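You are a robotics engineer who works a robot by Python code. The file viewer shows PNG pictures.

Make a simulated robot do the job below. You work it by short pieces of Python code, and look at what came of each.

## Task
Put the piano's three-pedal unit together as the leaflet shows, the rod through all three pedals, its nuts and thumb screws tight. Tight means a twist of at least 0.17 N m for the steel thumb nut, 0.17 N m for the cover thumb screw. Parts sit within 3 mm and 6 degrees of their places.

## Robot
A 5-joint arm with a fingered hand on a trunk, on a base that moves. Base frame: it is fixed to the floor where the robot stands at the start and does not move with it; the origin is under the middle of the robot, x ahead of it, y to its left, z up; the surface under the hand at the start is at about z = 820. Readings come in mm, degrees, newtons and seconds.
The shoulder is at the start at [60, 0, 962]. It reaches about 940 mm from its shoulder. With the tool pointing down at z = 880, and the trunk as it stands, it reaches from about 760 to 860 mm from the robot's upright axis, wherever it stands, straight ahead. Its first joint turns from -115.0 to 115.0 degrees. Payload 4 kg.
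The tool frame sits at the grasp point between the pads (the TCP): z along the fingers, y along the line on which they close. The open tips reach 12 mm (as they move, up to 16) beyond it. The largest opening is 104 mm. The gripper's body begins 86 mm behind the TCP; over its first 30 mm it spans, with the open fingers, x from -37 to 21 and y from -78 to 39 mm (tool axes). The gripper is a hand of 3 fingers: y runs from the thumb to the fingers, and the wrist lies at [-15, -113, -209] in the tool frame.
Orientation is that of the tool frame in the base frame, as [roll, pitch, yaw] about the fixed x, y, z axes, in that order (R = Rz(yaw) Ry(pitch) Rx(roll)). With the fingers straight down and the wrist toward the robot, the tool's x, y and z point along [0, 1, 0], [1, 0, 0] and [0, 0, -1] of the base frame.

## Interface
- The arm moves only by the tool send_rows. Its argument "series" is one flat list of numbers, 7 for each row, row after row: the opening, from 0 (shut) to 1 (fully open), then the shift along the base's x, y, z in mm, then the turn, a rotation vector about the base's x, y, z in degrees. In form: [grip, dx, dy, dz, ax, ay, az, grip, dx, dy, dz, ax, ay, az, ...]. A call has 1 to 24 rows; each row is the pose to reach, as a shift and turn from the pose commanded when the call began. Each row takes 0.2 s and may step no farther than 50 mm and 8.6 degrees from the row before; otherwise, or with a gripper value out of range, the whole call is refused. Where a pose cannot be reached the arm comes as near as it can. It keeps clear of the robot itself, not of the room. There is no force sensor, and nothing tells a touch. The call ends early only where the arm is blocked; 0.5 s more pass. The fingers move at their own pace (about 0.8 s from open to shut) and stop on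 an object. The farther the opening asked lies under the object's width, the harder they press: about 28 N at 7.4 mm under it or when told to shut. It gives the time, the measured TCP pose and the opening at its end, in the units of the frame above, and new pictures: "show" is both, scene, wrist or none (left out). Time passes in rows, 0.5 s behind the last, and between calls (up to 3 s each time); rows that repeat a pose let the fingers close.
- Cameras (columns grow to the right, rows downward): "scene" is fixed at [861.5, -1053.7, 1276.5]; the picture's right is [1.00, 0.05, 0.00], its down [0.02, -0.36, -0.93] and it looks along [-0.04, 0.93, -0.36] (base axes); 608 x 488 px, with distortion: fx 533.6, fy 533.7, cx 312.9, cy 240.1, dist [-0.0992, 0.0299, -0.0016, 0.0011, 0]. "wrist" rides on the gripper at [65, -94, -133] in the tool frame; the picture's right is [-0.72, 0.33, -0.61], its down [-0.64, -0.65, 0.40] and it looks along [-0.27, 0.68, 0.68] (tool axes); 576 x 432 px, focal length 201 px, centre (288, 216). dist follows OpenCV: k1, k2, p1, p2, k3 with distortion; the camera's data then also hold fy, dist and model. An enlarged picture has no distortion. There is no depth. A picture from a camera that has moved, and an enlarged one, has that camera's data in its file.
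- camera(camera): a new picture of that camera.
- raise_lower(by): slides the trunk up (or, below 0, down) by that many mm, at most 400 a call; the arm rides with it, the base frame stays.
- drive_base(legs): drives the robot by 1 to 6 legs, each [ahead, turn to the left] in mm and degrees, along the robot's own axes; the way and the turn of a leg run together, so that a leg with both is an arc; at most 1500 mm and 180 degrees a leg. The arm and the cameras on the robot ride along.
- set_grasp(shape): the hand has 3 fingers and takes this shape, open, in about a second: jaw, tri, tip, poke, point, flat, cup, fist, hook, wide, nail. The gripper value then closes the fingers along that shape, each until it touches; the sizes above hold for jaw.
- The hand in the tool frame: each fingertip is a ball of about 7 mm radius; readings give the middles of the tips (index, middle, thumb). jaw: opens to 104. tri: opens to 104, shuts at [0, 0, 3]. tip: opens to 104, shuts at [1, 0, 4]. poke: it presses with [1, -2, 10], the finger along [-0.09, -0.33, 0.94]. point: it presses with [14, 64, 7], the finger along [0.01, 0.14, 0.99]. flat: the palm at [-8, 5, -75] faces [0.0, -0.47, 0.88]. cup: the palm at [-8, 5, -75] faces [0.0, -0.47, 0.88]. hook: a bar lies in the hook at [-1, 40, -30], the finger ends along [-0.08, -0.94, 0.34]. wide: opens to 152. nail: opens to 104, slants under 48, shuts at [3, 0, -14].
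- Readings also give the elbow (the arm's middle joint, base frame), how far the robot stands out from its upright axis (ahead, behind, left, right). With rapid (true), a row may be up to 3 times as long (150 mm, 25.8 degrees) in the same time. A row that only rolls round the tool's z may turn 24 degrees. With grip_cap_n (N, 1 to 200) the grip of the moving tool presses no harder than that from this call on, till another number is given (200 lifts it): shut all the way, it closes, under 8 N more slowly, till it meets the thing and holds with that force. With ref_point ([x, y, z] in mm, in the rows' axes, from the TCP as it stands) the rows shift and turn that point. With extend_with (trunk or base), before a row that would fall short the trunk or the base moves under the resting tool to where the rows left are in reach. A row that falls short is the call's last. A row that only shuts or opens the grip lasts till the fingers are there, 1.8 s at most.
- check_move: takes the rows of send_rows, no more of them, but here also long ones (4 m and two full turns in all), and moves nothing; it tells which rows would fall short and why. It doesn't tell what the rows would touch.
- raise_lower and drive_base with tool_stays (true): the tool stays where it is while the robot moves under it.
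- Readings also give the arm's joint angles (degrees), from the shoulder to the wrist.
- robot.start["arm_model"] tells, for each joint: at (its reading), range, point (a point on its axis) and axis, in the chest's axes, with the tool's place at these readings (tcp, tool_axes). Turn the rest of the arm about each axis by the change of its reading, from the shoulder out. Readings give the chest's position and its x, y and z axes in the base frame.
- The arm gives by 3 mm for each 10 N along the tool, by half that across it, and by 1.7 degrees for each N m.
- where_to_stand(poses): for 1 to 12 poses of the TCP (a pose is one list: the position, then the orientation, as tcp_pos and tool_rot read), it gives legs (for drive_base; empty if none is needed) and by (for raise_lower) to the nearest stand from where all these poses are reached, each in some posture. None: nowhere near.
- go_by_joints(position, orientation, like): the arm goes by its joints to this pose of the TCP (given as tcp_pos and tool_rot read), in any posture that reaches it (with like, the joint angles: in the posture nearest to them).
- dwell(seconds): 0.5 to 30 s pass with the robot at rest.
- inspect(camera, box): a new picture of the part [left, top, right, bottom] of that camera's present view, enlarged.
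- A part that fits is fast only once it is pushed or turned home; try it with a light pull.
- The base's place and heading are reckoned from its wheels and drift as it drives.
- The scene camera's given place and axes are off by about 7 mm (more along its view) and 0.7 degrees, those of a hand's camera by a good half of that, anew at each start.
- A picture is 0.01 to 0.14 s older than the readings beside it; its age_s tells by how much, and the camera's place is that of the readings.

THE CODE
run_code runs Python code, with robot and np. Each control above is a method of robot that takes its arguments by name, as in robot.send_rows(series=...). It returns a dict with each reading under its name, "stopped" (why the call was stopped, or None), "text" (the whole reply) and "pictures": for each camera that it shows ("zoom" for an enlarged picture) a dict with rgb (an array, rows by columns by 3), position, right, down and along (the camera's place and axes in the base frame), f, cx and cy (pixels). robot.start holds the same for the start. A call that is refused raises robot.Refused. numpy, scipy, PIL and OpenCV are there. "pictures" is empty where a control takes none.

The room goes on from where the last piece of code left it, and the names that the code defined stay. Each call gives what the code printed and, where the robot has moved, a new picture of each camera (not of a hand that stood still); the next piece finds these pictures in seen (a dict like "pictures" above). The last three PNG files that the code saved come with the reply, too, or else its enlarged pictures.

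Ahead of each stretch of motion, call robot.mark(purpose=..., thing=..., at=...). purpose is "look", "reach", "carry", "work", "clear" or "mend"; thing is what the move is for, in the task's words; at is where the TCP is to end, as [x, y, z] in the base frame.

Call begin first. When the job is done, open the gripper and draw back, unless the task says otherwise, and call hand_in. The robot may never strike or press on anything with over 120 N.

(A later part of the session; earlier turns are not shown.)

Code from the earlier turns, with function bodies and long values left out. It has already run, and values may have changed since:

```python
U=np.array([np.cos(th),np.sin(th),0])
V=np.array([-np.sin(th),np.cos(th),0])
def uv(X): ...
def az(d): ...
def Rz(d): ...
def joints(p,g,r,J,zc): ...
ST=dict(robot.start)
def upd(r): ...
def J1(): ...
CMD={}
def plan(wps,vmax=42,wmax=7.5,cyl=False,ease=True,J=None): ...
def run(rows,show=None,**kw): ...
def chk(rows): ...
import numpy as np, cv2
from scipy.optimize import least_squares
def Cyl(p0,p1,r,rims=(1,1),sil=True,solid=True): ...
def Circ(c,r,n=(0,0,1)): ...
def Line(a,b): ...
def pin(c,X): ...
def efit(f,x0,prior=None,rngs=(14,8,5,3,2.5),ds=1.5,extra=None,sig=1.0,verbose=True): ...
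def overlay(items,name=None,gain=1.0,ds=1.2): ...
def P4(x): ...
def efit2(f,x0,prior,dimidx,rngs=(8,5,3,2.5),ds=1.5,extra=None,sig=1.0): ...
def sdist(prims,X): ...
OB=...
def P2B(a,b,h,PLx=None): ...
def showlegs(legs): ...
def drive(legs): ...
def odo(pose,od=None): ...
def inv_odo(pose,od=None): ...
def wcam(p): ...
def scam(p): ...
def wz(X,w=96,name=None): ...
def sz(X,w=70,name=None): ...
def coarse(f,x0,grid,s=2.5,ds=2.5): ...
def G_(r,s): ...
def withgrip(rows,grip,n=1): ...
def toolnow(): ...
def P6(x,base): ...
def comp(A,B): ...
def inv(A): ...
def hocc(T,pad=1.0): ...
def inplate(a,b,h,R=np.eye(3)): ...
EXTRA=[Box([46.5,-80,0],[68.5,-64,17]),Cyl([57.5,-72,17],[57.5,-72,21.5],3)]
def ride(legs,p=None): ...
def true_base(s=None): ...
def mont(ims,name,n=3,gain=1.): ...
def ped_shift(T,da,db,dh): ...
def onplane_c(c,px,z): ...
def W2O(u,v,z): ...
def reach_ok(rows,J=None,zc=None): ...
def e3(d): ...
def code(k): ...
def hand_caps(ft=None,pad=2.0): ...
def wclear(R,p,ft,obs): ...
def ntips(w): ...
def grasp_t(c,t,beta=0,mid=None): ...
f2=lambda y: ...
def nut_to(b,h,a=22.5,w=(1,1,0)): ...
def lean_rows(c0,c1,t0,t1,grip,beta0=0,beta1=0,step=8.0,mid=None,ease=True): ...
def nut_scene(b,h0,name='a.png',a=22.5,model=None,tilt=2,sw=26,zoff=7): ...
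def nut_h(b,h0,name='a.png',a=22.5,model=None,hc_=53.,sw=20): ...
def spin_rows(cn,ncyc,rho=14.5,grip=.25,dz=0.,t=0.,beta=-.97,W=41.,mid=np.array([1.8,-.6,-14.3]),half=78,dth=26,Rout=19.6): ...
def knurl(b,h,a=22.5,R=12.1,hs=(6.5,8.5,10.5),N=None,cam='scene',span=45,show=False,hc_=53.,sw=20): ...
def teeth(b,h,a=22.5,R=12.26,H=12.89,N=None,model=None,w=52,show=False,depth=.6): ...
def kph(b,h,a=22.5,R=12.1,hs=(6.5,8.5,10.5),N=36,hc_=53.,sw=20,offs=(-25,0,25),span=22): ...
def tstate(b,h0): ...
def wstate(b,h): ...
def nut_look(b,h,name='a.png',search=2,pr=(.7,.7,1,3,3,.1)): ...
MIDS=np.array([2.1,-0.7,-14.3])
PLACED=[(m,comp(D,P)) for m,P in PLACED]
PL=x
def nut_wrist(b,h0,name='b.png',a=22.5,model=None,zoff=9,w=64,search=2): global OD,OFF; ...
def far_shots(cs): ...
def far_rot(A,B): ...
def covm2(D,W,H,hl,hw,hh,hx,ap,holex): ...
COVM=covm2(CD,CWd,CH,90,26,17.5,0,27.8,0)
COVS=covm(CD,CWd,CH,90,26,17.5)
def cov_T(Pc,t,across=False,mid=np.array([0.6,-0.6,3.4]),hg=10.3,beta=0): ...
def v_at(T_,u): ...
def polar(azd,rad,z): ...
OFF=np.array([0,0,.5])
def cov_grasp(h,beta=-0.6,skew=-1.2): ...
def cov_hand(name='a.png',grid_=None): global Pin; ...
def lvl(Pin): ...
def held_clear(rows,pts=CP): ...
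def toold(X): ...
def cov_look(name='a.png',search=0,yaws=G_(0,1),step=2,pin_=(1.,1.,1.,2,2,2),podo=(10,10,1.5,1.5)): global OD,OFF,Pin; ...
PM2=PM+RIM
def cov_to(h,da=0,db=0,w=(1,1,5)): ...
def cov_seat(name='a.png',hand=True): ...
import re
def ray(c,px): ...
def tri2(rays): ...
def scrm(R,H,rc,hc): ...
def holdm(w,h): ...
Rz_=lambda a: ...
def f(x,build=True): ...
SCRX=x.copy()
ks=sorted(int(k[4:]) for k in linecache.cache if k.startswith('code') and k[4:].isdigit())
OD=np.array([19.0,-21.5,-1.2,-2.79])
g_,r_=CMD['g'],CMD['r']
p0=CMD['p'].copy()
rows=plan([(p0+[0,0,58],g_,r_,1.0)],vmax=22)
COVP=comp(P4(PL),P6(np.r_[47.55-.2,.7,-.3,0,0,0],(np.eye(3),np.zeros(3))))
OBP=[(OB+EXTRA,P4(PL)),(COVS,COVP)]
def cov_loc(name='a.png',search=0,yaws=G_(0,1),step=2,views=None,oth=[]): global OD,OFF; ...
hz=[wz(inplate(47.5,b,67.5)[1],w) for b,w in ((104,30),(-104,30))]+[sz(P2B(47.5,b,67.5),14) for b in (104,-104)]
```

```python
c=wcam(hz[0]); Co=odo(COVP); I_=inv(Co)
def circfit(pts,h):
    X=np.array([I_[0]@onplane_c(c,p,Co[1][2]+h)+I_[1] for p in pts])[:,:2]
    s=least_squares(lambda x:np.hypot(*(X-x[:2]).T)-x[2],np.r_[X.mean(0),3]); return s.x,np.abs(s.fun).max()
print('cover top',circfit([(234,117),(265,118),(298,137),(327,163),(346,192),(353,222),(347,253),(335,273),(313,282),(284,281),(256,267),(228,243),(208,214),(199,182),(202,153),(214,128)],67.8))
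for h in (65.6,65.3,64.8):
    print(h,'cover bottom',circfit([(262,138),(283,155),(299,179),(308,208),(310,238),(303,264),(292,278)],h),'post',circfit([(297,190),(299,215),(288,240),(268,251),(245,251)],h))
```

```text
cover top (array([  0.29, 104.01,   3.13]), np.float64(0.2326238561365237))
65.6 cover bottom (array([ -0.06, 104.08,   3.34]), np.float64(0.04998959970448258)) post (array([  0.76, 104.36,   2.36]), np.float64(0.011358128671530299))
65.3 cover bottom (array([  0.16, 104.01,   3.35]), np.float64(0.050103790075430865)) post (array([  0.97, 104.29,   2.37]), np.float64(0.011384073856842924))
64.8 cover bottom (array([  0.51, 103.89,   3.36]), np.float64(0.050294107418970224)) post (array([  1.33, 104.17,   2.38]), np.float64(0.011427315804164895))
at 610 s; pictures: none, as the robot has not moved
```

```python
SCRM=scrm(12.35,8.85,5.6,5.1); HOLD=holdm(7.9,16.06)
SP=[(Rz(SCRX[5+k]),np.array([SCRX[2*k],SCRX[2*k+1],SCRX[4]])) for k in (0,1)]
legs=[[-100,30],[-190,0]]; showlegs(legs); ride(legs)
robot.mark(purpose='reach',thing='cover thumb screw',at=[float(v) for v in odo(SP[0])[1]+[0,0,-5]])
drive(legs); print(true_base())
upd(robot.set_grasp(shape='nail')); CMD['grip']=1.0
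T=cov_loc(search=12,step=2,yaws=G_(1.5,.5)); print(true_base(),uv(inv_odo((np.eye(3),J1()))[1]))
```

```text
legs [[-100, 30], [-190, 0]] centre [  84.83 -181.62] heading 75.6 shoulder [  99.73 -123.49] gaps (18, 33)
tcp rides u 707.0 766.0 v -273.0 -68.0 z 966.0
 t 613.3 base [ 147.6 -134.    97.1] shoulder [ 103.56 -120.3   891.82] heading 75.80014222142756 tcp [ 724.27 -238.7   965.9 ] w 91.8
[  67.56 -179.54   78.64]
fit [(407, 0.45), (115, 0.44), (0, None), (29, 0.62)] sd [0.15 0.08 0.14 0.04]
OD [ 18.6  -19.53  -1.12  -2.96] [ 0.29  2.49 -0.84 -0.12]
OFF [1.87 0.02 0.42]
[  66.06 -182.56   78.81] [  77.71 -123.71  892.92]
at 615 s; pictures: scene, wrist, a.png
```

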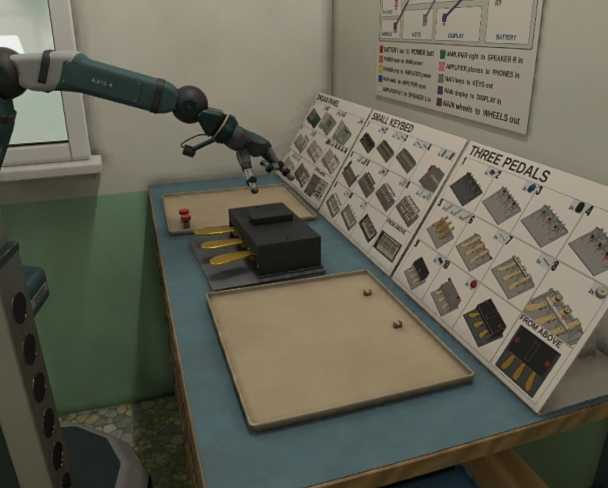

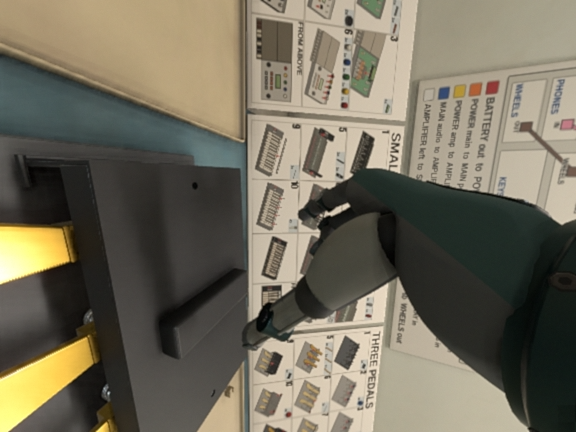

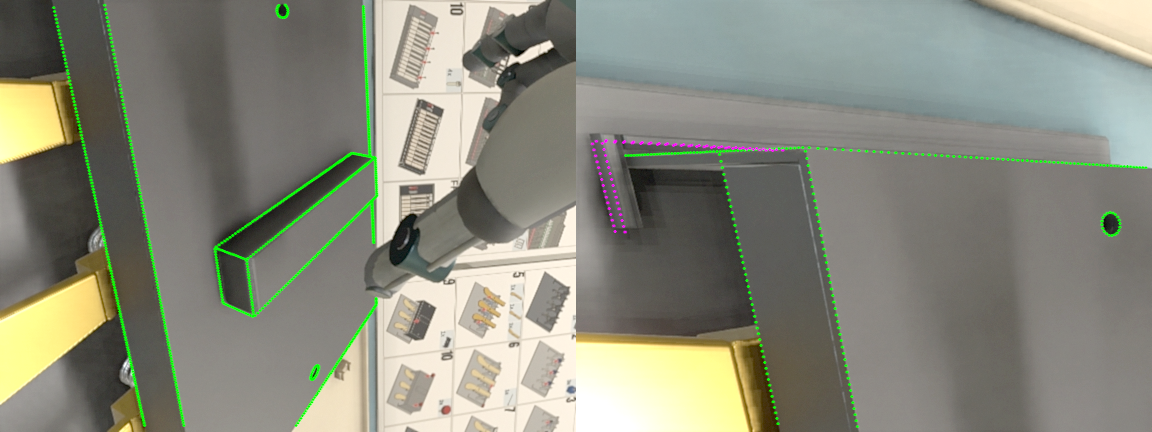

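```python
OBS=OBP+[(SCRM+HOLD,SP[1])]
tN=-14; s0=odo(SP[0])[1]; OFF=np.array([.5,0,.5]); p,g,r,R=grasp_t(s0+[0,0,9.5+30],tN,mid=MIDS)
print(g,r,joints(p,g,r,J1(),892), 'pinch az',az(R[:,1])-21.3)
g0,r0=CMD['g'],CMD['r']
rows=plan([(W2O(600,-130,950),(g0+g)/2,(r0+r)/2,.5),(W2O(530,-45,895),g,r,.34),(p+OFF,g,r,.34)],vmax=42); print(len(rows),chk(rows),reach_ok(rows),[wclear(q[2],q[1],ntips(q[0]*100),OBS+[(SCRM+HOLD,SP[0])])[0] for q in rows])
pp=grasp_t(s0+[0,0,9.5],tN,mid=MIDS); print(wclear(pp[3],pp[0],ntips(35),OBS),wclear(pp[3],pp[0],ntips(18),[(HOLD,SP[0])]))
```

```text
39.202888721816926 -22.503905221412072 (np.float64(28.73535666770067), np.float64(-3.2701239434574996), np.float64(125.82229818787945), np.float64(18.24493703376112), np.float64(382.74869190171677)) pinch az 25.234143761205832
wrist dist 383 516 q2 [-5, 12] q4max 126 q6 [18, 26]
9 ['every row is in reach'] True [60.0, 70.5, 67.6, 66.1, 72.5, 85.5, 60.6, 35.2, 21.3]
(20.9, 1) (4.1, 6)
at 617 s; pictures: scene, wrist
```

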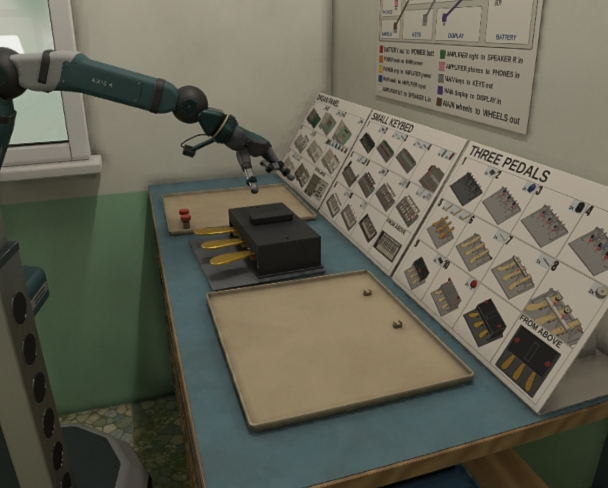

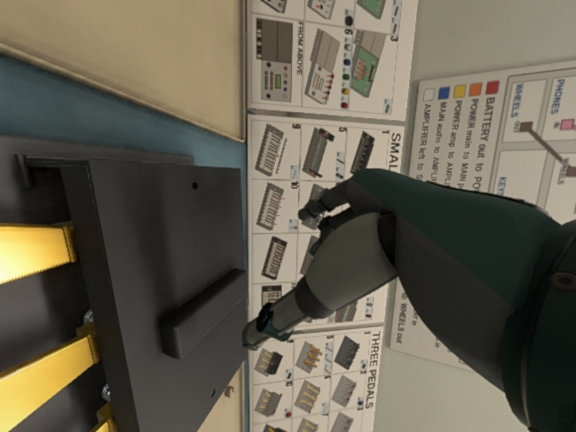

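```python
run(rows); print(ST['fingertips'],ST['width'])
def scr_loc(k,name='a.png',search=5,w=70,others=True):
    """OD (translation) from the screw in its holder, wrist + scene (hand tips not used)"""
    global OD,OFF
    T=toolnow(); z=wz(odo(SP[k])[1]+[0,0,3],w); oc=[hocc(T,1.0)]; c=wcam(z)
    f=lambda x:[(c,SCRM+HOLD,odo(SP[k],np.r_[x,OD[3]]),oc)]
    x=coarse(f,OD[:3],{0:G_(search,1),1:G_(search,1)},s=3,ds=1); x=efit(f,x,prior=np.array([8,8,.7]),rngs=(12,8,5,3),ds=.7); print('OD',x,x-OD[:3]); ims=overlay(f(x),ds=.5)
    OD=np.r_[x,OD[3]]; OFF=CMD['p']-T[1]; I_=comp(inv(odo((np.eye(3),SP[k][1]))),T); print('OFF',OFF,'tips rel (table axes)',[uv(I_[0]@np.array(ST['fingertips'][j])+I_[1]) for j in (0,2)])
    zs=sz(SP[k][1]+[0,0,15],44); cs=scam(zs); ims+=overlay([(cs,SCRM+HOLD,SP[k],[])],ds=.5)
    Th=inv_odo(T)
    for j in (0,2):
        X=Th[0]@np.array(ST['fingertips'][j])+Th[1]; px=pin(cs,X[None])[0]; rr=7*cs['f']/np.linalg.norm(X-cs['o']); cv2.circle(ims[-1],(int(px[0]),int(px[1])),int(rr),(255,255,0),1)
    mont(ims,name); return T
T=scr_loc(0)
```

```text
t 621.4 tcp [539.3 145.5 866.1] err [-0.8  -0.18 -1.37] rot err [-0.14  0.27  0.02] w 36.1 q [68.4, -3.1, 0.0, 125.7, 0.0, 18.5, -22.4] chest [147.5, -133.6, 891.8]
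[[2.1, 24.0, -14.6], [-9.0, -3.7, -47.9], [1.6, -26.2, -15.2]] 36.1
fit [(292, 0.78)] sd [0.2  0.03 0.21]
OD [ 19.89 -18.62  -1.38] [ 1.29  0.91 -0.26]
OFF [1.25 0.02 1.41] tips rel (table axes) [array([19.59, 11.44, 39.08]), array([-24.53, -12.51,  39.95])]
at 621 s; pictures: scene, wrist, a.png
```

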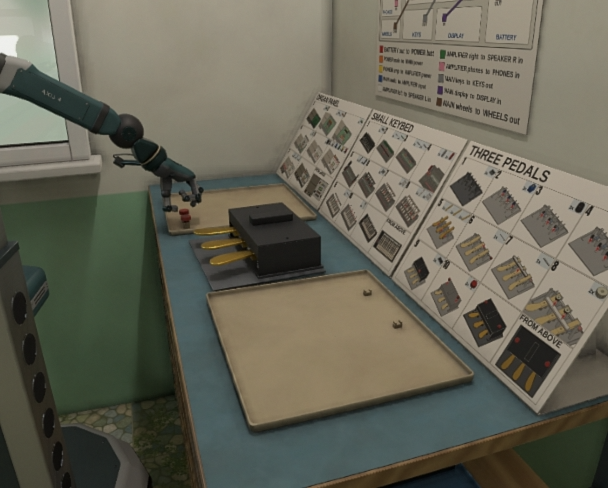

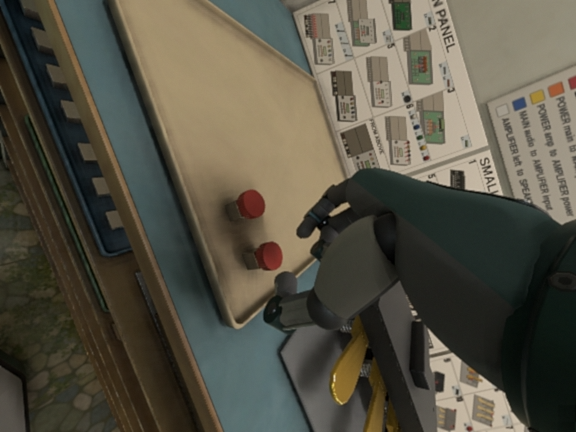

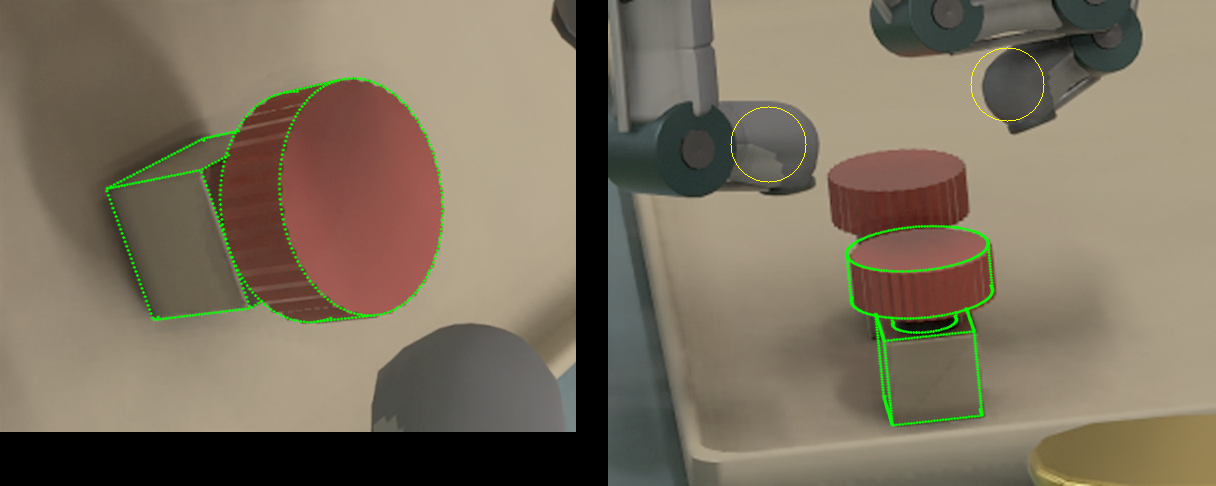

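```python
U3=np.r_[U[:2],0]; V3=np.r_[V[:2],0]
d=1.3*U3+0.4*V3
rows=plan([(CMD['p']+d+[0,0,-14],g,r,.34),(CMD['p']+d+[0,0,-29.6],g,r,.34)],vmax=10); run(rows); print(ST['fingertips'],ST['width'])
T=scr_loc(0,search=2)
```

```text
t 622.8 tcp [540.3 146.1 838.3] err [-0.87 -0.43  0.43] rot err [-0.07  0.21 -0.19] w 35.4 q [68.4, -0.3, 0.0, 127.8, 0.0, 13.5, -22.4] chest [147.6, -133.5, 891.8]
[[2.2, 25.2, -14.0], [-7.9, -4.1, -46.6], [0.7, -25.0, -15.4]] 35.4
fit [(265, 0.76)] sd [0.2  0.03 0.16]
OD [ 19.33 -17.01  -2.5 ] [-0.56  1.61 -1.12]
OFF [ 1.34 -1.72  1.31] tips rel (table axes) [array([22.41, 12.46, 10.07]), array([-21.29, -12.25,  11.97])]
at 623 s; pictures: scene, wrist, a.png
```

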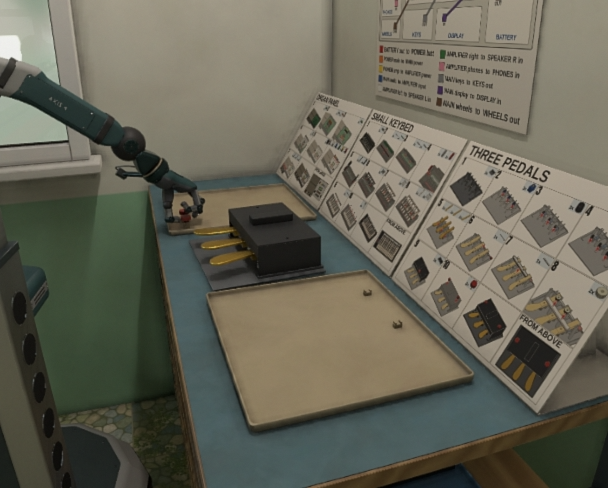

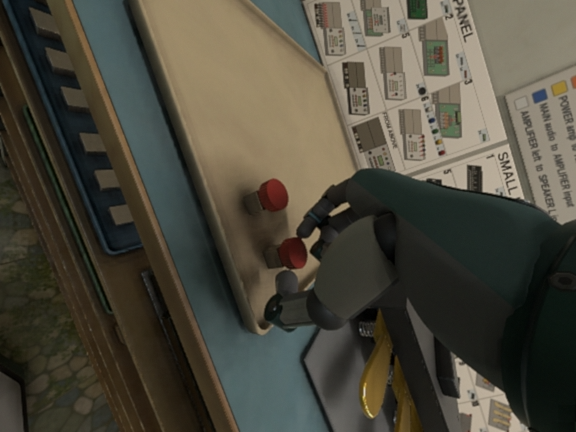

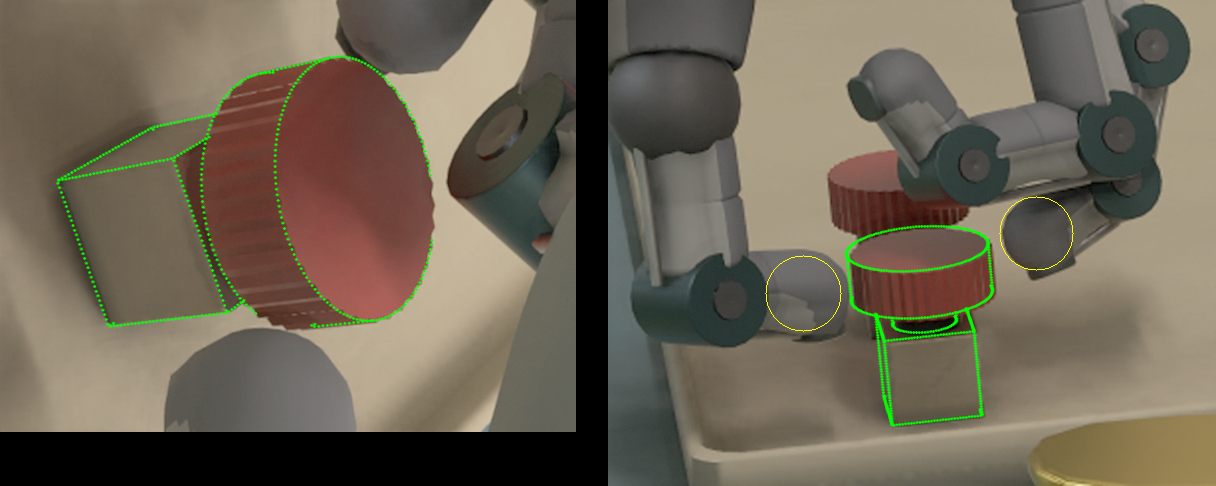

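```python
rows=plan([(CMD['p']-0.2*U3+[0,0,-1.3],g,r,.34)],vmax=5,ease=False); run(withgrip(rows,0,2),grip_cap_n=6); print(ST['fingertips'],ST['width'])
T=scr_loc(0,search=2)
```

```text
t 624.3 tcp [539.9 145.9 837.2] err [-1.08 -0.55  0.63] rot err [-0.07  0.21 -0.19] w 19.8 q [68.4, -0.2, 0.0, 127.9, 0.0, 13.3, -22.4] chest [147.5, -133.6, 891.8]
[[3.0, 15.3, -14.0], [-8.8, -4.7, -50.8], [2.4, -19.4, -16.1]] 19.8
fit [(209, 1.29)] sd [0.23 0.03 0.18]
OD [ 19.33 -18.35  -1.43] [ 0.   -1.34  1.06]
OFF [ 1.67 -0.42 -0.18] tips rel (table axes) [array([12.82,  8.57,  9.07]), array([-17.75,  -7.85,  11.32])]
at 624 s; pictures: scene, wrist, a.png
```

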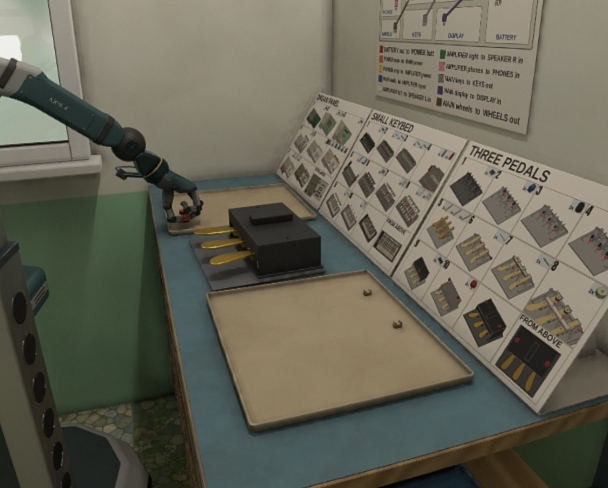

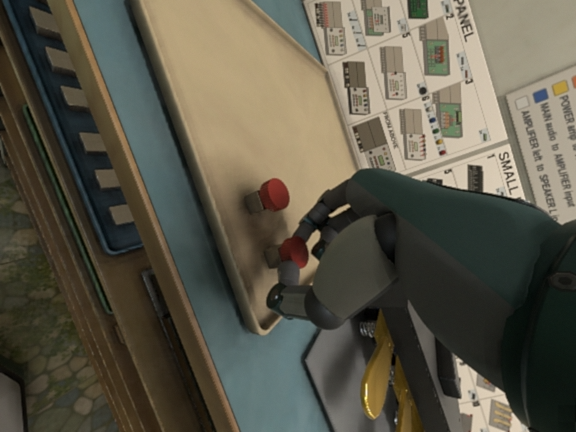

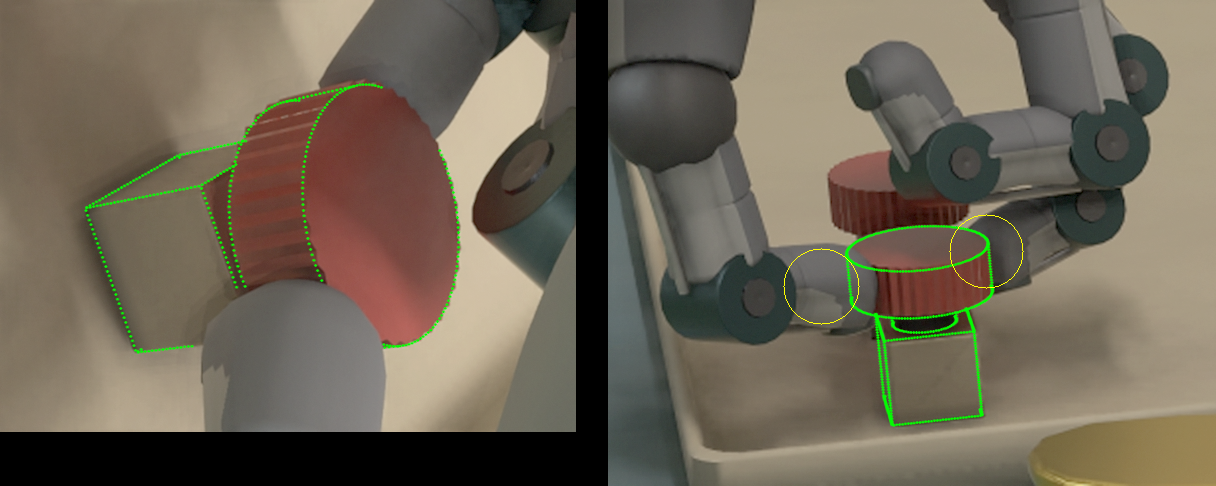

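```python
OD=np.array([19.2,-16.6,-1.8,-2.96]); Pin=comp(inv(T),odo((np.eye(3),SP[0][1]))); print(Pin[1])
robot.mark(purpose='carry',thing='cover thumb screw',at=[float(v) for v in inplate(47.5,-104,66)[1]])
rows=plan([(CMD['p']+[0,0,30],g,r,0)],vmax=7); print(len(rows)); run(rows); print(ST['fingertips'],ST['width'])
T=toolnow(); H=comp(T,Pin); zw=wz(H[1],70); zs=sz(inv_odo(H)[1],26)
mont([zw['rgb'],zs['rgb']],'a.png',gain=1.2)
```

```text
[ 5.06  1.15 -4.76]
6
t 625.8 tcp [540.9 146.6 867.4] err [-0.08  0.15  0.83] rot err [-0.07  0.21 -0.2 ] w 18.1 q [68.5, -2.9, 0.0, 125.2, 0.0, 18.7, -22.5] chest [147.4, -133.6, 891.8]
[[2.8, 15.7, -13.0], [-8.9, -3.3, -59.8], [2.7, -18.2, -15.0]] 18.1
at 626 s; pictures: scene, wrist, a.png
```

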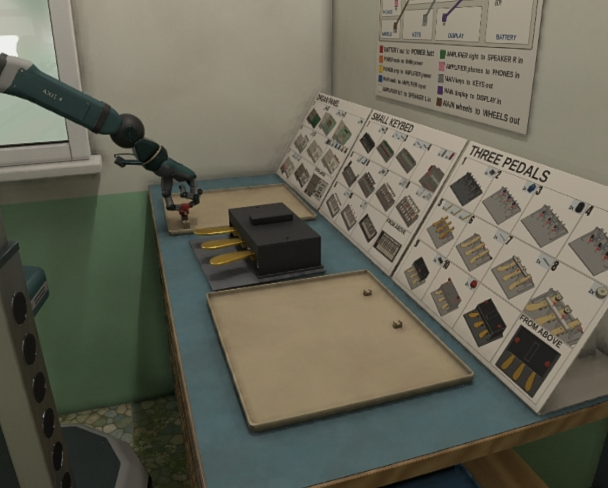

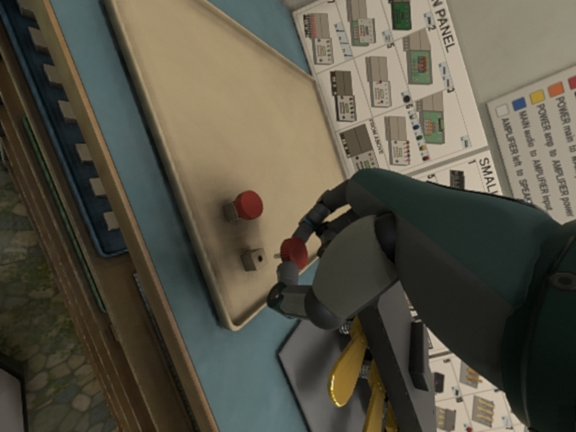

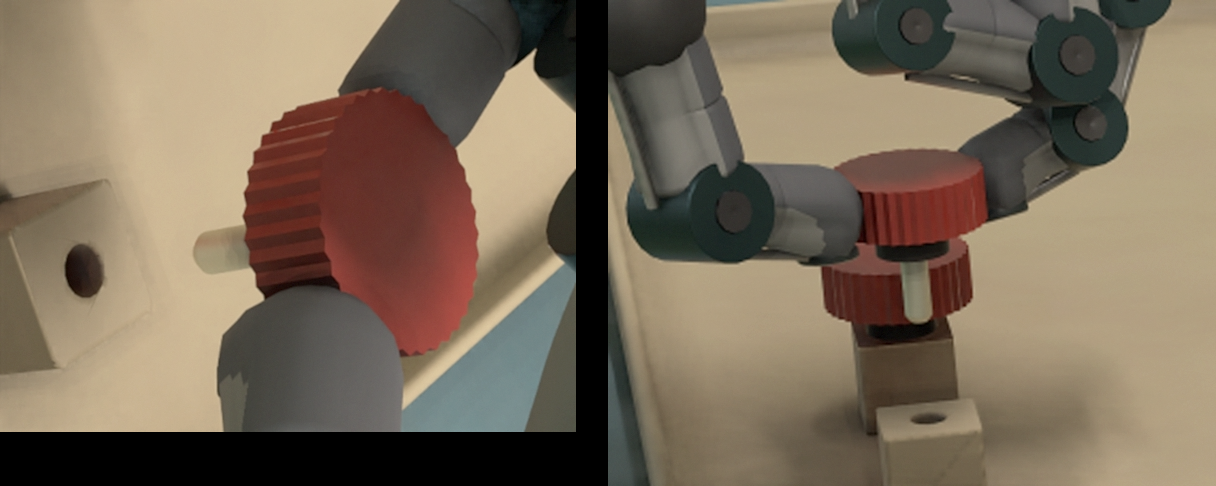

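```python
def shank(rs,L,view=None):
    m=[Cyl([0,0,-L+rs],[0,0,0],rs,rims=(0,0))]
    if view is not None:
        c0=np.array([0,0,-L+rs]); n=view-c0; n=n/np.linalg.norm(n); dn=np.array([0,0,-1.])+n*n[2]; dn/=np.linalg.norm(dn); e=np.cross(n,dn)
        A=np.radians(np.linspace(-70,70,8)); Q=c0+rs*(np.cos(A)[:,None]*dn+np.sin(A)[:,None]*e); m+=[Line(Q[i],Q[i+1]) for i in range(7)]
    return m
cwz,csz=wcam(zw),scam(zs); _c={}
def f(x,build=True):
    Hh=comp(T,comp(Pin,P6(np.r_[x[:5],0],(np.eye(3),np.zeros(3))))); ds_=csz['R'][:,0]*x[5]+csz['R'][:,1]*x[6]; Hs=inv_odo(Hh); Hs=(Hs[0],Hs[1]+ds_); Ts=inv_odo(T)
    if build:
        H0=comp(T,Pin); H1=inv_odo(H0)
        _c['w']=SCRM+shank(x[7],x[8],H0[0].T@(cwz['o']-H0[1])); _c['s']=SCRM+shank(x[7],x[8],H1[0].T@(csz['o']-H1[1]))
    return [(cwz,_c['w'],Hh,[hocc(T,.7)]),(csz,_c['s'],Hs,[(hand_caps(None,.7),(Ts[0],Ts[1]+ds_))])]
x=np.r_[np.zeros(7),2.05,12]; x=coarse(lambda x:f(x)[:1],x,{0:G_(2,.5),1:G_(2,.5)},s=3,ds=1); x=coarse(lambda x:f(x)[1:],x,{5:G_(2,.5),6:G_(2,.5)},s=3,ds=1)
x=efit2(f,x,np.array([1,1,1,4,4,2,2,.3,2]),[7,8],rngs=(10,6,4,3),ds=.4); print(x); mont(overlay(f(x),ds=.4),'a.png')
Hh=f(x)[0][2]; print('tilt',np.degrees(np.arcsin(uv(Hh[0][:,2])[:2])),'in tool',comp(inv(T),Hh)[1])
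```

```text
fit [(247, 0.72), (345, 0.37)]
[-0.52 -1.91 -0.02 -0.77 -0.2   1.12  0.65  2.22 12.55]
tilt [0.28 0.8 ] in tool [ 4.23 -0.64 -4.53]
at 626 s; pictures: a.png
```

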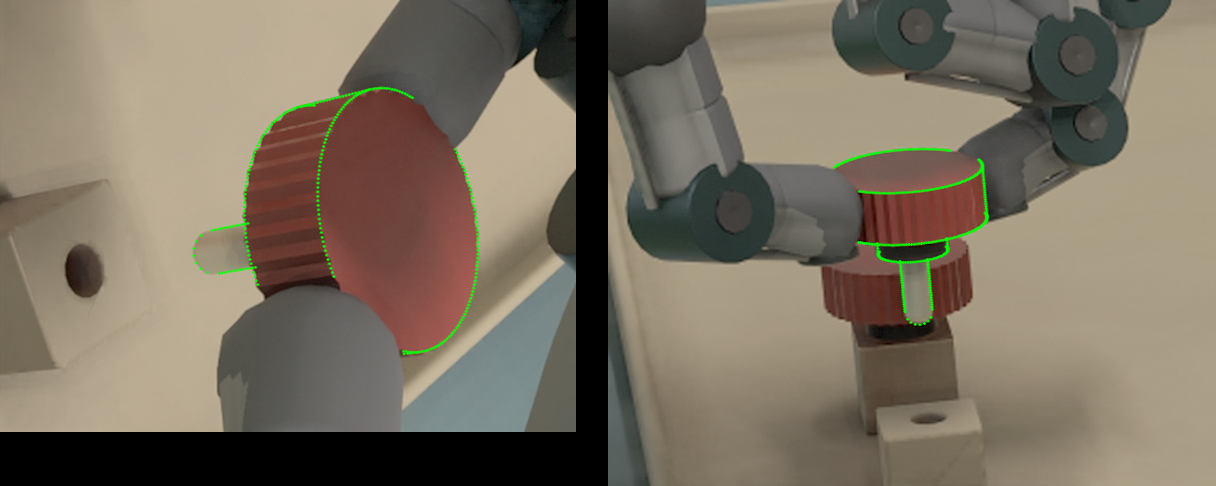

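```python
Pin=comp(inv(T),Hh); RS,LS=2.2,12.5; CT=67.5
OD=np.array([18.8,-19.3,-1.2,-2.96]); OFF=np.array([.8,.2,.2])
w3=nut_to(-98,CT+LS+26,a=44); w4=nut_to(-103.3,CT+LS+6,a=47.6); print(w4,CMD['g'],CMD['r']); g,r=w4[1:]
rows=plan([(W2O(530,-60,905),CMD['g'],CMD['r'],0),(W2O(570,-165,942),g,r,0),(W2O(655,-310,942),g,r,0),(w3[0],g,r,0),w4+(0,)],vmax=34)
def scr_clear(q,obs):
    H=comp((q[2],q[1]-OFF),Pin); X=np.array([[0,0,-LS],[0,0,0]])@H[0].T+H[1]; d=1e9
    for m,Pw in obs: I_=inv(odo(Pw)); d=min(d,sdist(m,X@I_[0].T+I_[1]).min())
    return round(float(d),1)
print(len(rows),chk(rows),reach_ok(rows),[wclear(q[2],q[1],ntips(18),OBS)[0] for q in rows],[scr_clear(q,OBS) for q in rows])
run(rows); print(ST['fingertips'],ST['width'])
def scr_look(b,name='a.png',search=2,pr=(.5,.5,.5,2,2),sw=34):
    global OD,OFF,Pin
    T=toolnow(); H0=comp(T,Pin); H1=inv_odo(H0)
    cw=[wcam(wz(H0[1]+[0,0,-4],76)),wcam(wz(inplate(45,b+(45 if b<0 else -15),CT)[1],300))]
    cs=scam(sz(H1[1]+[0,0,-4],sw)); I3=(np.eye(3),np.zeros(3))
    mw=SCRM+shank(RS,LS,H0[0].T@(cw[0]['o']-H0[1])); ms=SCRM+shank(RS,LS,H1[0].T@(cs['o']-H1[1]))
    def f(x):
        od=x[:4]; Hh=comp(H0,P6(np.r_[x[4:9],0],I3)); Co=odo(COVP,od); ho=hocc(T,.8)
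        ds_=cs['R'][:,0]*x[9]+cs['R'][:,1]*x[10]; sh=lambda P:(P[0],P[1]+ds_); Hs=sh(inv_odo(Hh,od)); hc=(hand_caps(None,.8),sh(inv_odo(T,od)))
        return [(c,COVM,Co,[ho,(mw,Hh)]) for c in cw]+[(cw[0],mw,Hh,[ho,(COVS,Co)]),(cs,ms,Hs,[hc,(COVS,sh(COVP))]),(cs,COVM,sh(COVP),[hc,(ms,Hs)])]
    x=np.r_[OD,np.zeros(7)]
    if search: x=coarse(lambda x:f(x)[:2]+f(x)[3:4],x,{0:G_(search,1),1:G_(search,1),2:G_(2,1)},s=3,ds=1.5)
    x=efit(f,x,prior=np.r_[5,5,2,.5,pr,1,1],rngs=(10,6,4,3),ds=.7); print('OD',x[:4],x[:4]-OD,'in hand',x[4:9],'scene',x[9:])
    mont(overlay(f(x),ds=.6),name,gain=1.15); OD=x[:4]; Pin=comp(inv(T),f(x)[2][2]); OFF=CMD['p']-T[1]
    Hc=comp(inv(odo(COVP)),comp(T,Pin)); tip=Hc[0]@[0,0,-LS]+Hc[1]-[0,b,67.8]
    print('OFF',OFF,'tip rel hole',tip,'seat height',(Hc[1]-[0,b,67.8]),'tilt a,b',np.degrees(np.arcsin(Hc[0][:2,2])),'in tool',Pin[1],'w',ST['width']); return T
T=scr_look(-104,search=3,pr=(1,1,1,2,2))
```

```text
(array([ 796.29, -109.29,  909.65]), np.float64(39.278765509245275), np.float64(-21.11680711942414)) 39.202888721816926 -22.503905221412072
wrist dist 391 586 q2 [-6, 27] q4max 124 q6 [21, 37]
14 ['every row is in reach'] True [46.8, 78.8, 82.7, 67.9, 60.5, 56.4, 53.0, 39.5, 35.0, 37.9, 52.2, 47.8, 34.0, 21.3] [45.0, 73.9, 90.4, 74.7, 63.4, 54.1, 44.8, 38.4, 24.2, 24.9, 36.9, 32.4, 18.7, 6.0]
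t 629.1 tcp [ 797.7 -107.6  909.1] err [ 1.41  1.69 -0.55] rot err [ 0.19 -0.01 -0.13] w 17.8 q [100.2, 27.3, 0.0, 78.5, 0.0, 34.9, -20.8] chest [147.7, -133.6, 891.8]
[[2.8, 15.7, -13.0], [-8.9, -3.3, -59.8], [2.7, -18.2, -15.0]] 17.8
fit [(27, 1.89), (804, 0.44), (145, 0.81), (179, 0.51), (183, 0.17)] sd [0.1  0.05 0.08 0.05 0.09 0.04 0.07 0.16 0.15 0.06 0.02]
OD [ 20.97 -19.41  -0.21  -2.86] [ 2.17 -0.11  0.99  0.1 ] in hand [-0.17  0.06  0.08  0.18  0.44] scene [-0.07  0.22]
OFF [-1.81 -1.21  0.68] tip rel hole [1.26 1.48 4.62] seat height [ 1.27  1.35 17.12] tilt a,b [ 0.04 -0.59] in tool [ 4.38 -0.7  -4.65] w 17.8
at 629 s; pictures: scene, wrist, a.png
```

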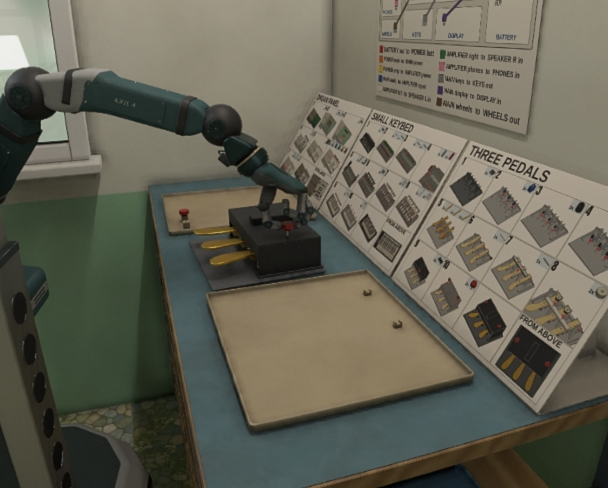

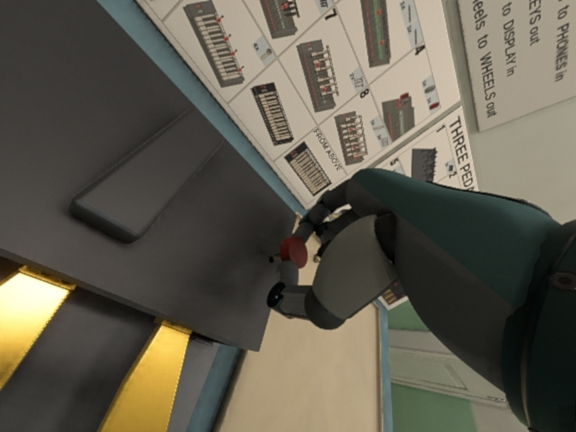

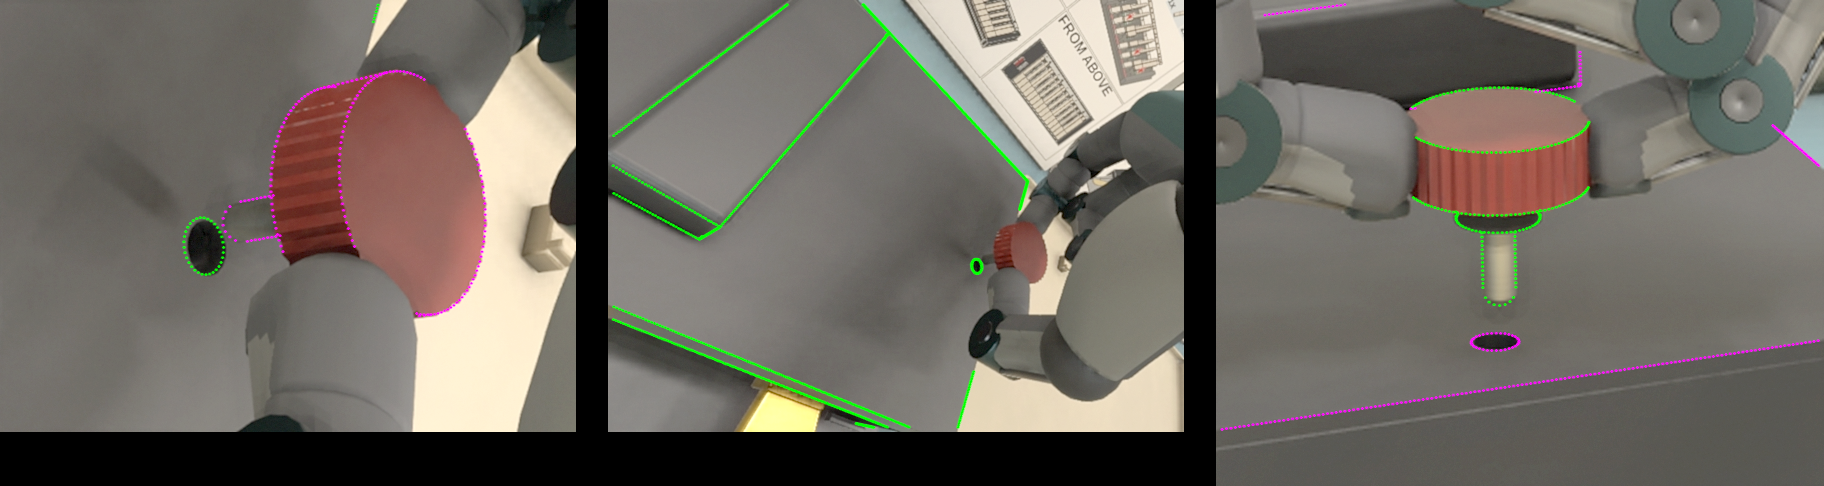

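```python
Hh_=odo(COVP); zz=wz(Hh_[0]@[0,-104,68.5]+Hh_[1],22); im=zz['rgb'].astype(float)
im2=np.clip((im/im.max())**.6*300,0,255).astype(np.uint8)
c=wcam(zz); o=overlay([(c,[Circ([0,-104,67.8],3.25),Circ([0,-104,65.6],2.4),Circ([0,-104,65.6],3.25)],Hh_,[])],ds=.3,gain=2)
mont([im2,o[0]],'a.png')
```

```text
at 629 s; pictures: a.png
```

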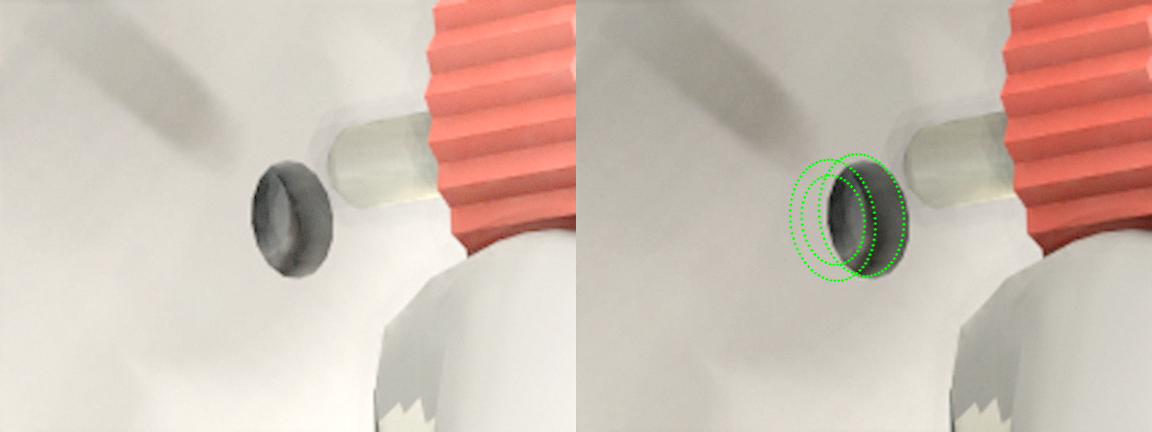

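```python
g,r=CMD['g'],CMD['r']
rows=plan([(ped_shift(None,-.9,-1.45,-2.5),g,r,0),(ped_shift(None,-.9,-1.45,-8.5),g,r,0)],vmax=1.8,ease=False); print(len(rows)); run(rows)
T=scr_look(-104,search=2)
```

```text
6
t 630.6 tcp [ 796.3 -109.8  901.8] err [0.33 1.16 0.65] rot err [-0.   -0.06 -0.19] w 19.5 q [100.4, 27.1, 0.0, 80.0, 0.0, 33.6, -21.0] chest [147.4, -133.6, 891.8]
fit [(15, 1.52), (726, 0.32), (150, 0.74), (188, 0.52), (196, 0.31)] sd [0.12 0.05 0.09 0.06 0.1  0.04 0.07 0.16 0.15 0.08 0.03]
OD [ 19.52 -18.    -0.9   -3.  ] [-1.45  1.42 -0.69 -0.15] in hand [-0.02  0.    1.48 -0.55 -0.29] scene [-0.12  0.24]
OFF [ 1.68 -1.72 -0.67] tip rel hole [-2.04 -0.09 -0.37] seat height [-2.   -0.09 12.13] tilt a,b [0.16 0.  ] in tool [ 4.05 -0.7  -6.09] w 19.5
at 631 s; pictures: scene, wrist, a.png
```

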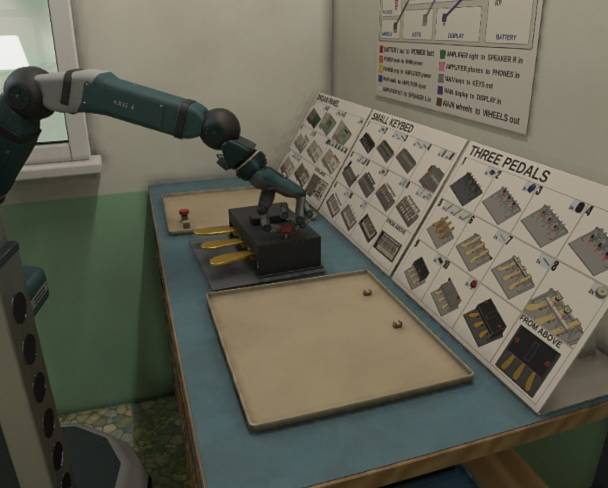

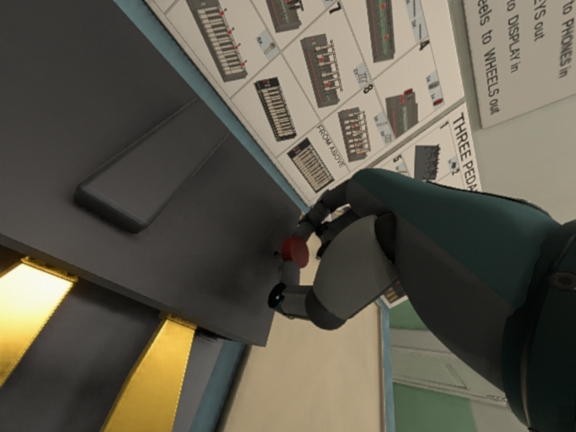

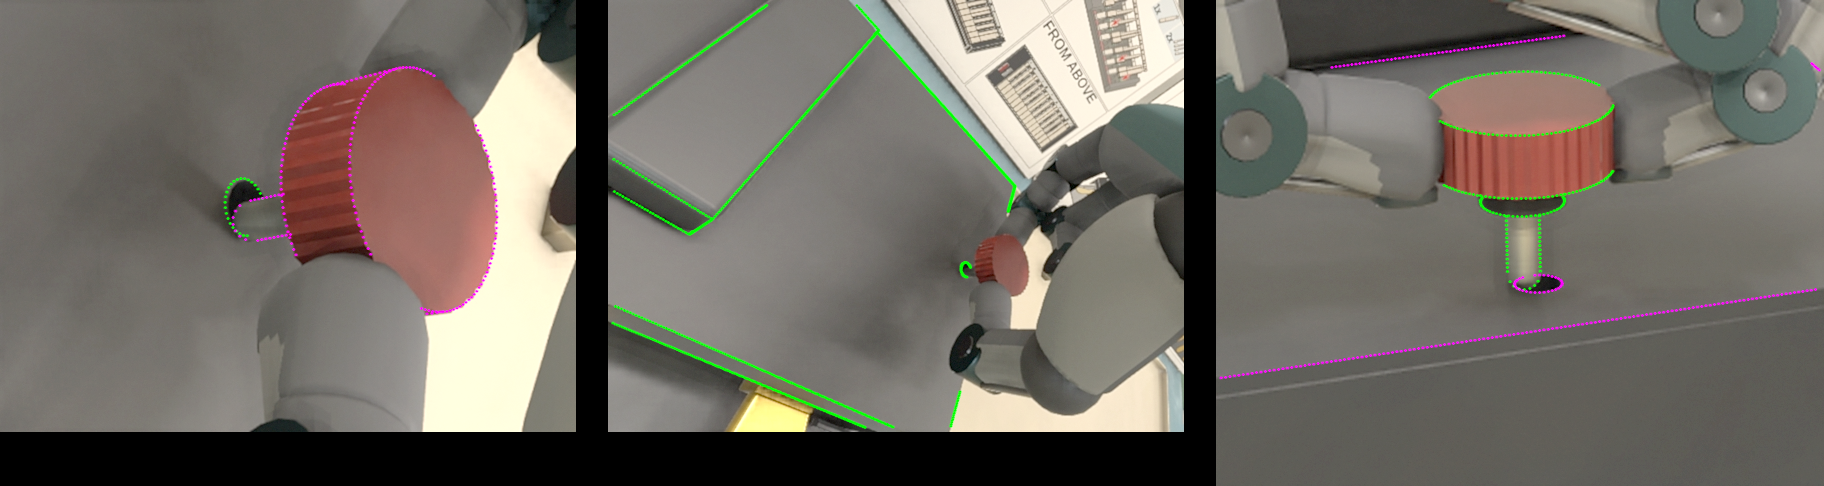

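```python
rows=plan([(ped_shift(None,.5,0,2.2),g,r,0),(ped_shift(None,1.7,0.1,2.6),g,r,0)],vmax=1.8,ease=False); print(len(rows)); run(rows)
T=scr_look(-104,search=2); print(ST['fingertips'])
```

```text
2
t 631.3 tcp [ 797.7 -111.2  903.5] err [ 0.18 -0.94 -0.25] rot err [ 0.07  0.06 -0.08] w 19.6 q [100.4, 27.4, 0.0, 79.2, 0.0, 34.0, -21.0] chest [147.7, -133.6, 891.7]
fit [(27, 1.56), (735, 0.49), (147, 0.8), (174, 0.52), (210, 0.41)] sd [0.11 0.04 0.08 0.05 0.09 0.05 0.07 0.18 0.16 0.08 0.03]
OD [ 20.94 -19.5    0.6   -2.84] [ 1.42 -1.5   1.49  0.16] in hand [-0.22 -0.01 -0.25  0.32  0.48] scene [-0.11  0.24]
OFF [ 0.03  0.2  -0.46] tip rel hole [-0.3  -0.29  0.28] seat height [-0.23 -0.41 12.78] tilt a,b [ 0.31 -0.56] in tool [ 4.26 -0.86 -5.88] w 19.6
[[2.5, 15.6, -14.5], [-8.9, -3.3, -59.8], [1.9, -18.1, -15.1]]
at 631 s; pictures: scene, wrist, a.png
```

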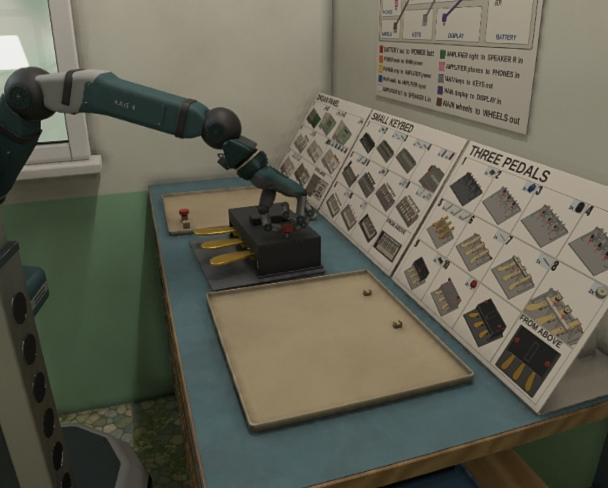

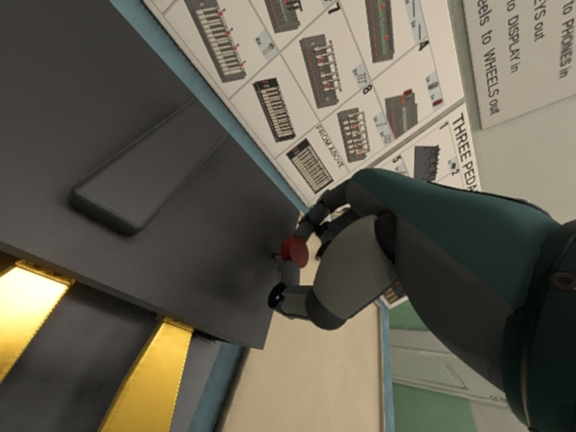

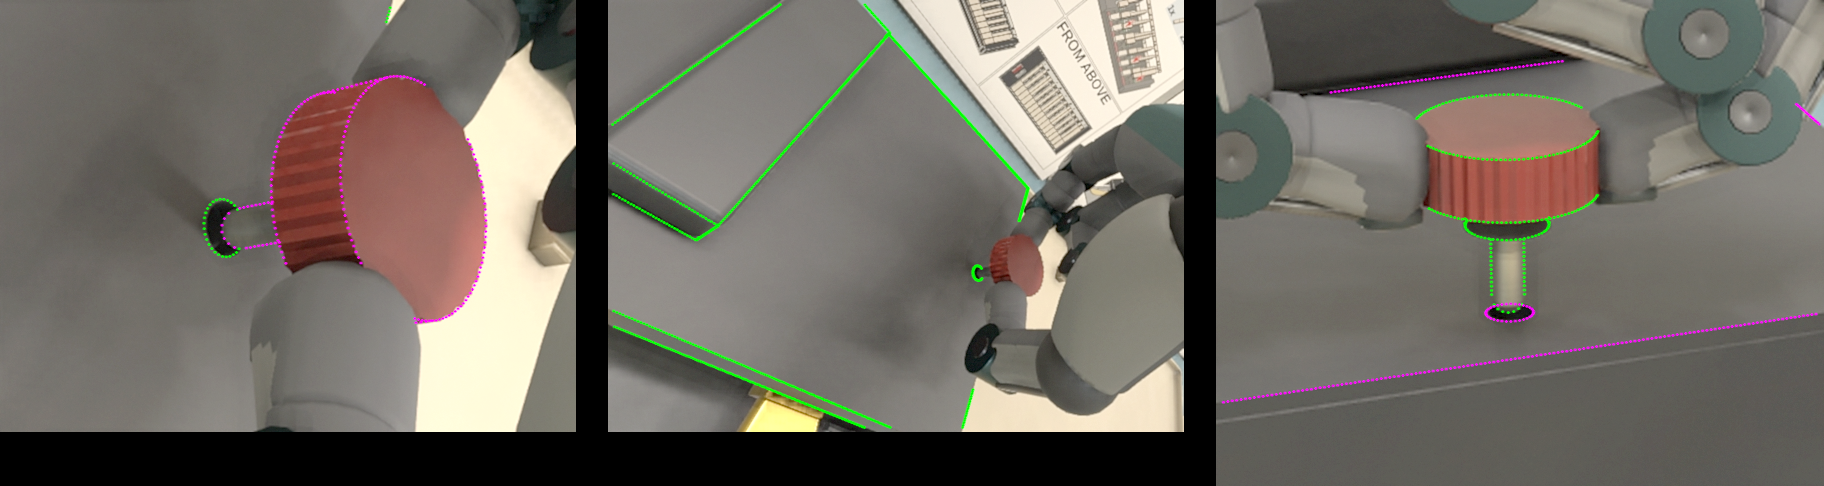

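```python
rows=plan([(ped_shift(None,1.0,0.3,-1.5),g,r,0),(ped_shift(None,1.4,0.3,-4.5),g,r,0)],vmax=1.5,ease=False); print(len(rows)); run(rows)
T=scr_look(-104,search=2); print(ST['fingertips'])
```

```text
4
t 632.4 tcp [ 796.8 -109.4  899.9] err [-1.92  0.07  0.65] rot err [ 0.07  0.06 -0.15] w 19.6 q [100.3, 27.6, 0.0, 79.6, 0.0, 33.4, -20.9] chest [147.6, -133.6, 891.8]
fit [(19, 1.75), (659, 0.38), (142, 0.79), (176, 0.52), (198, 0.42)] sd [0.12 0.05 0.09 0.06 0.11 0.05 0.07 0.18 0.17 0.08 0.03]
OD [ 21.57 -19.39  -0.97  -2.96] [ 0.62  0.11 -1.57 -0.12] in hand [-0.02 -0.02  0.04 -0.13 -0.02] scene [-0.01  0.24]
OFF [-0.1  -0.13  0.13] tip rel hole [ 0.58  0.5  -3.2 ] seat height [0.65 0.38 9.3 ] tilt a,b [ 0.34 -0.52] in tool [ 4.25 -0.88 -5.92] w 19.6
[[2.5, 15.6, -14.5], [-8.9, -3.3, -59.8], [1.9, -18.1, -15.1]]
at 632 s; pictures: scene, wrist, a.png
```

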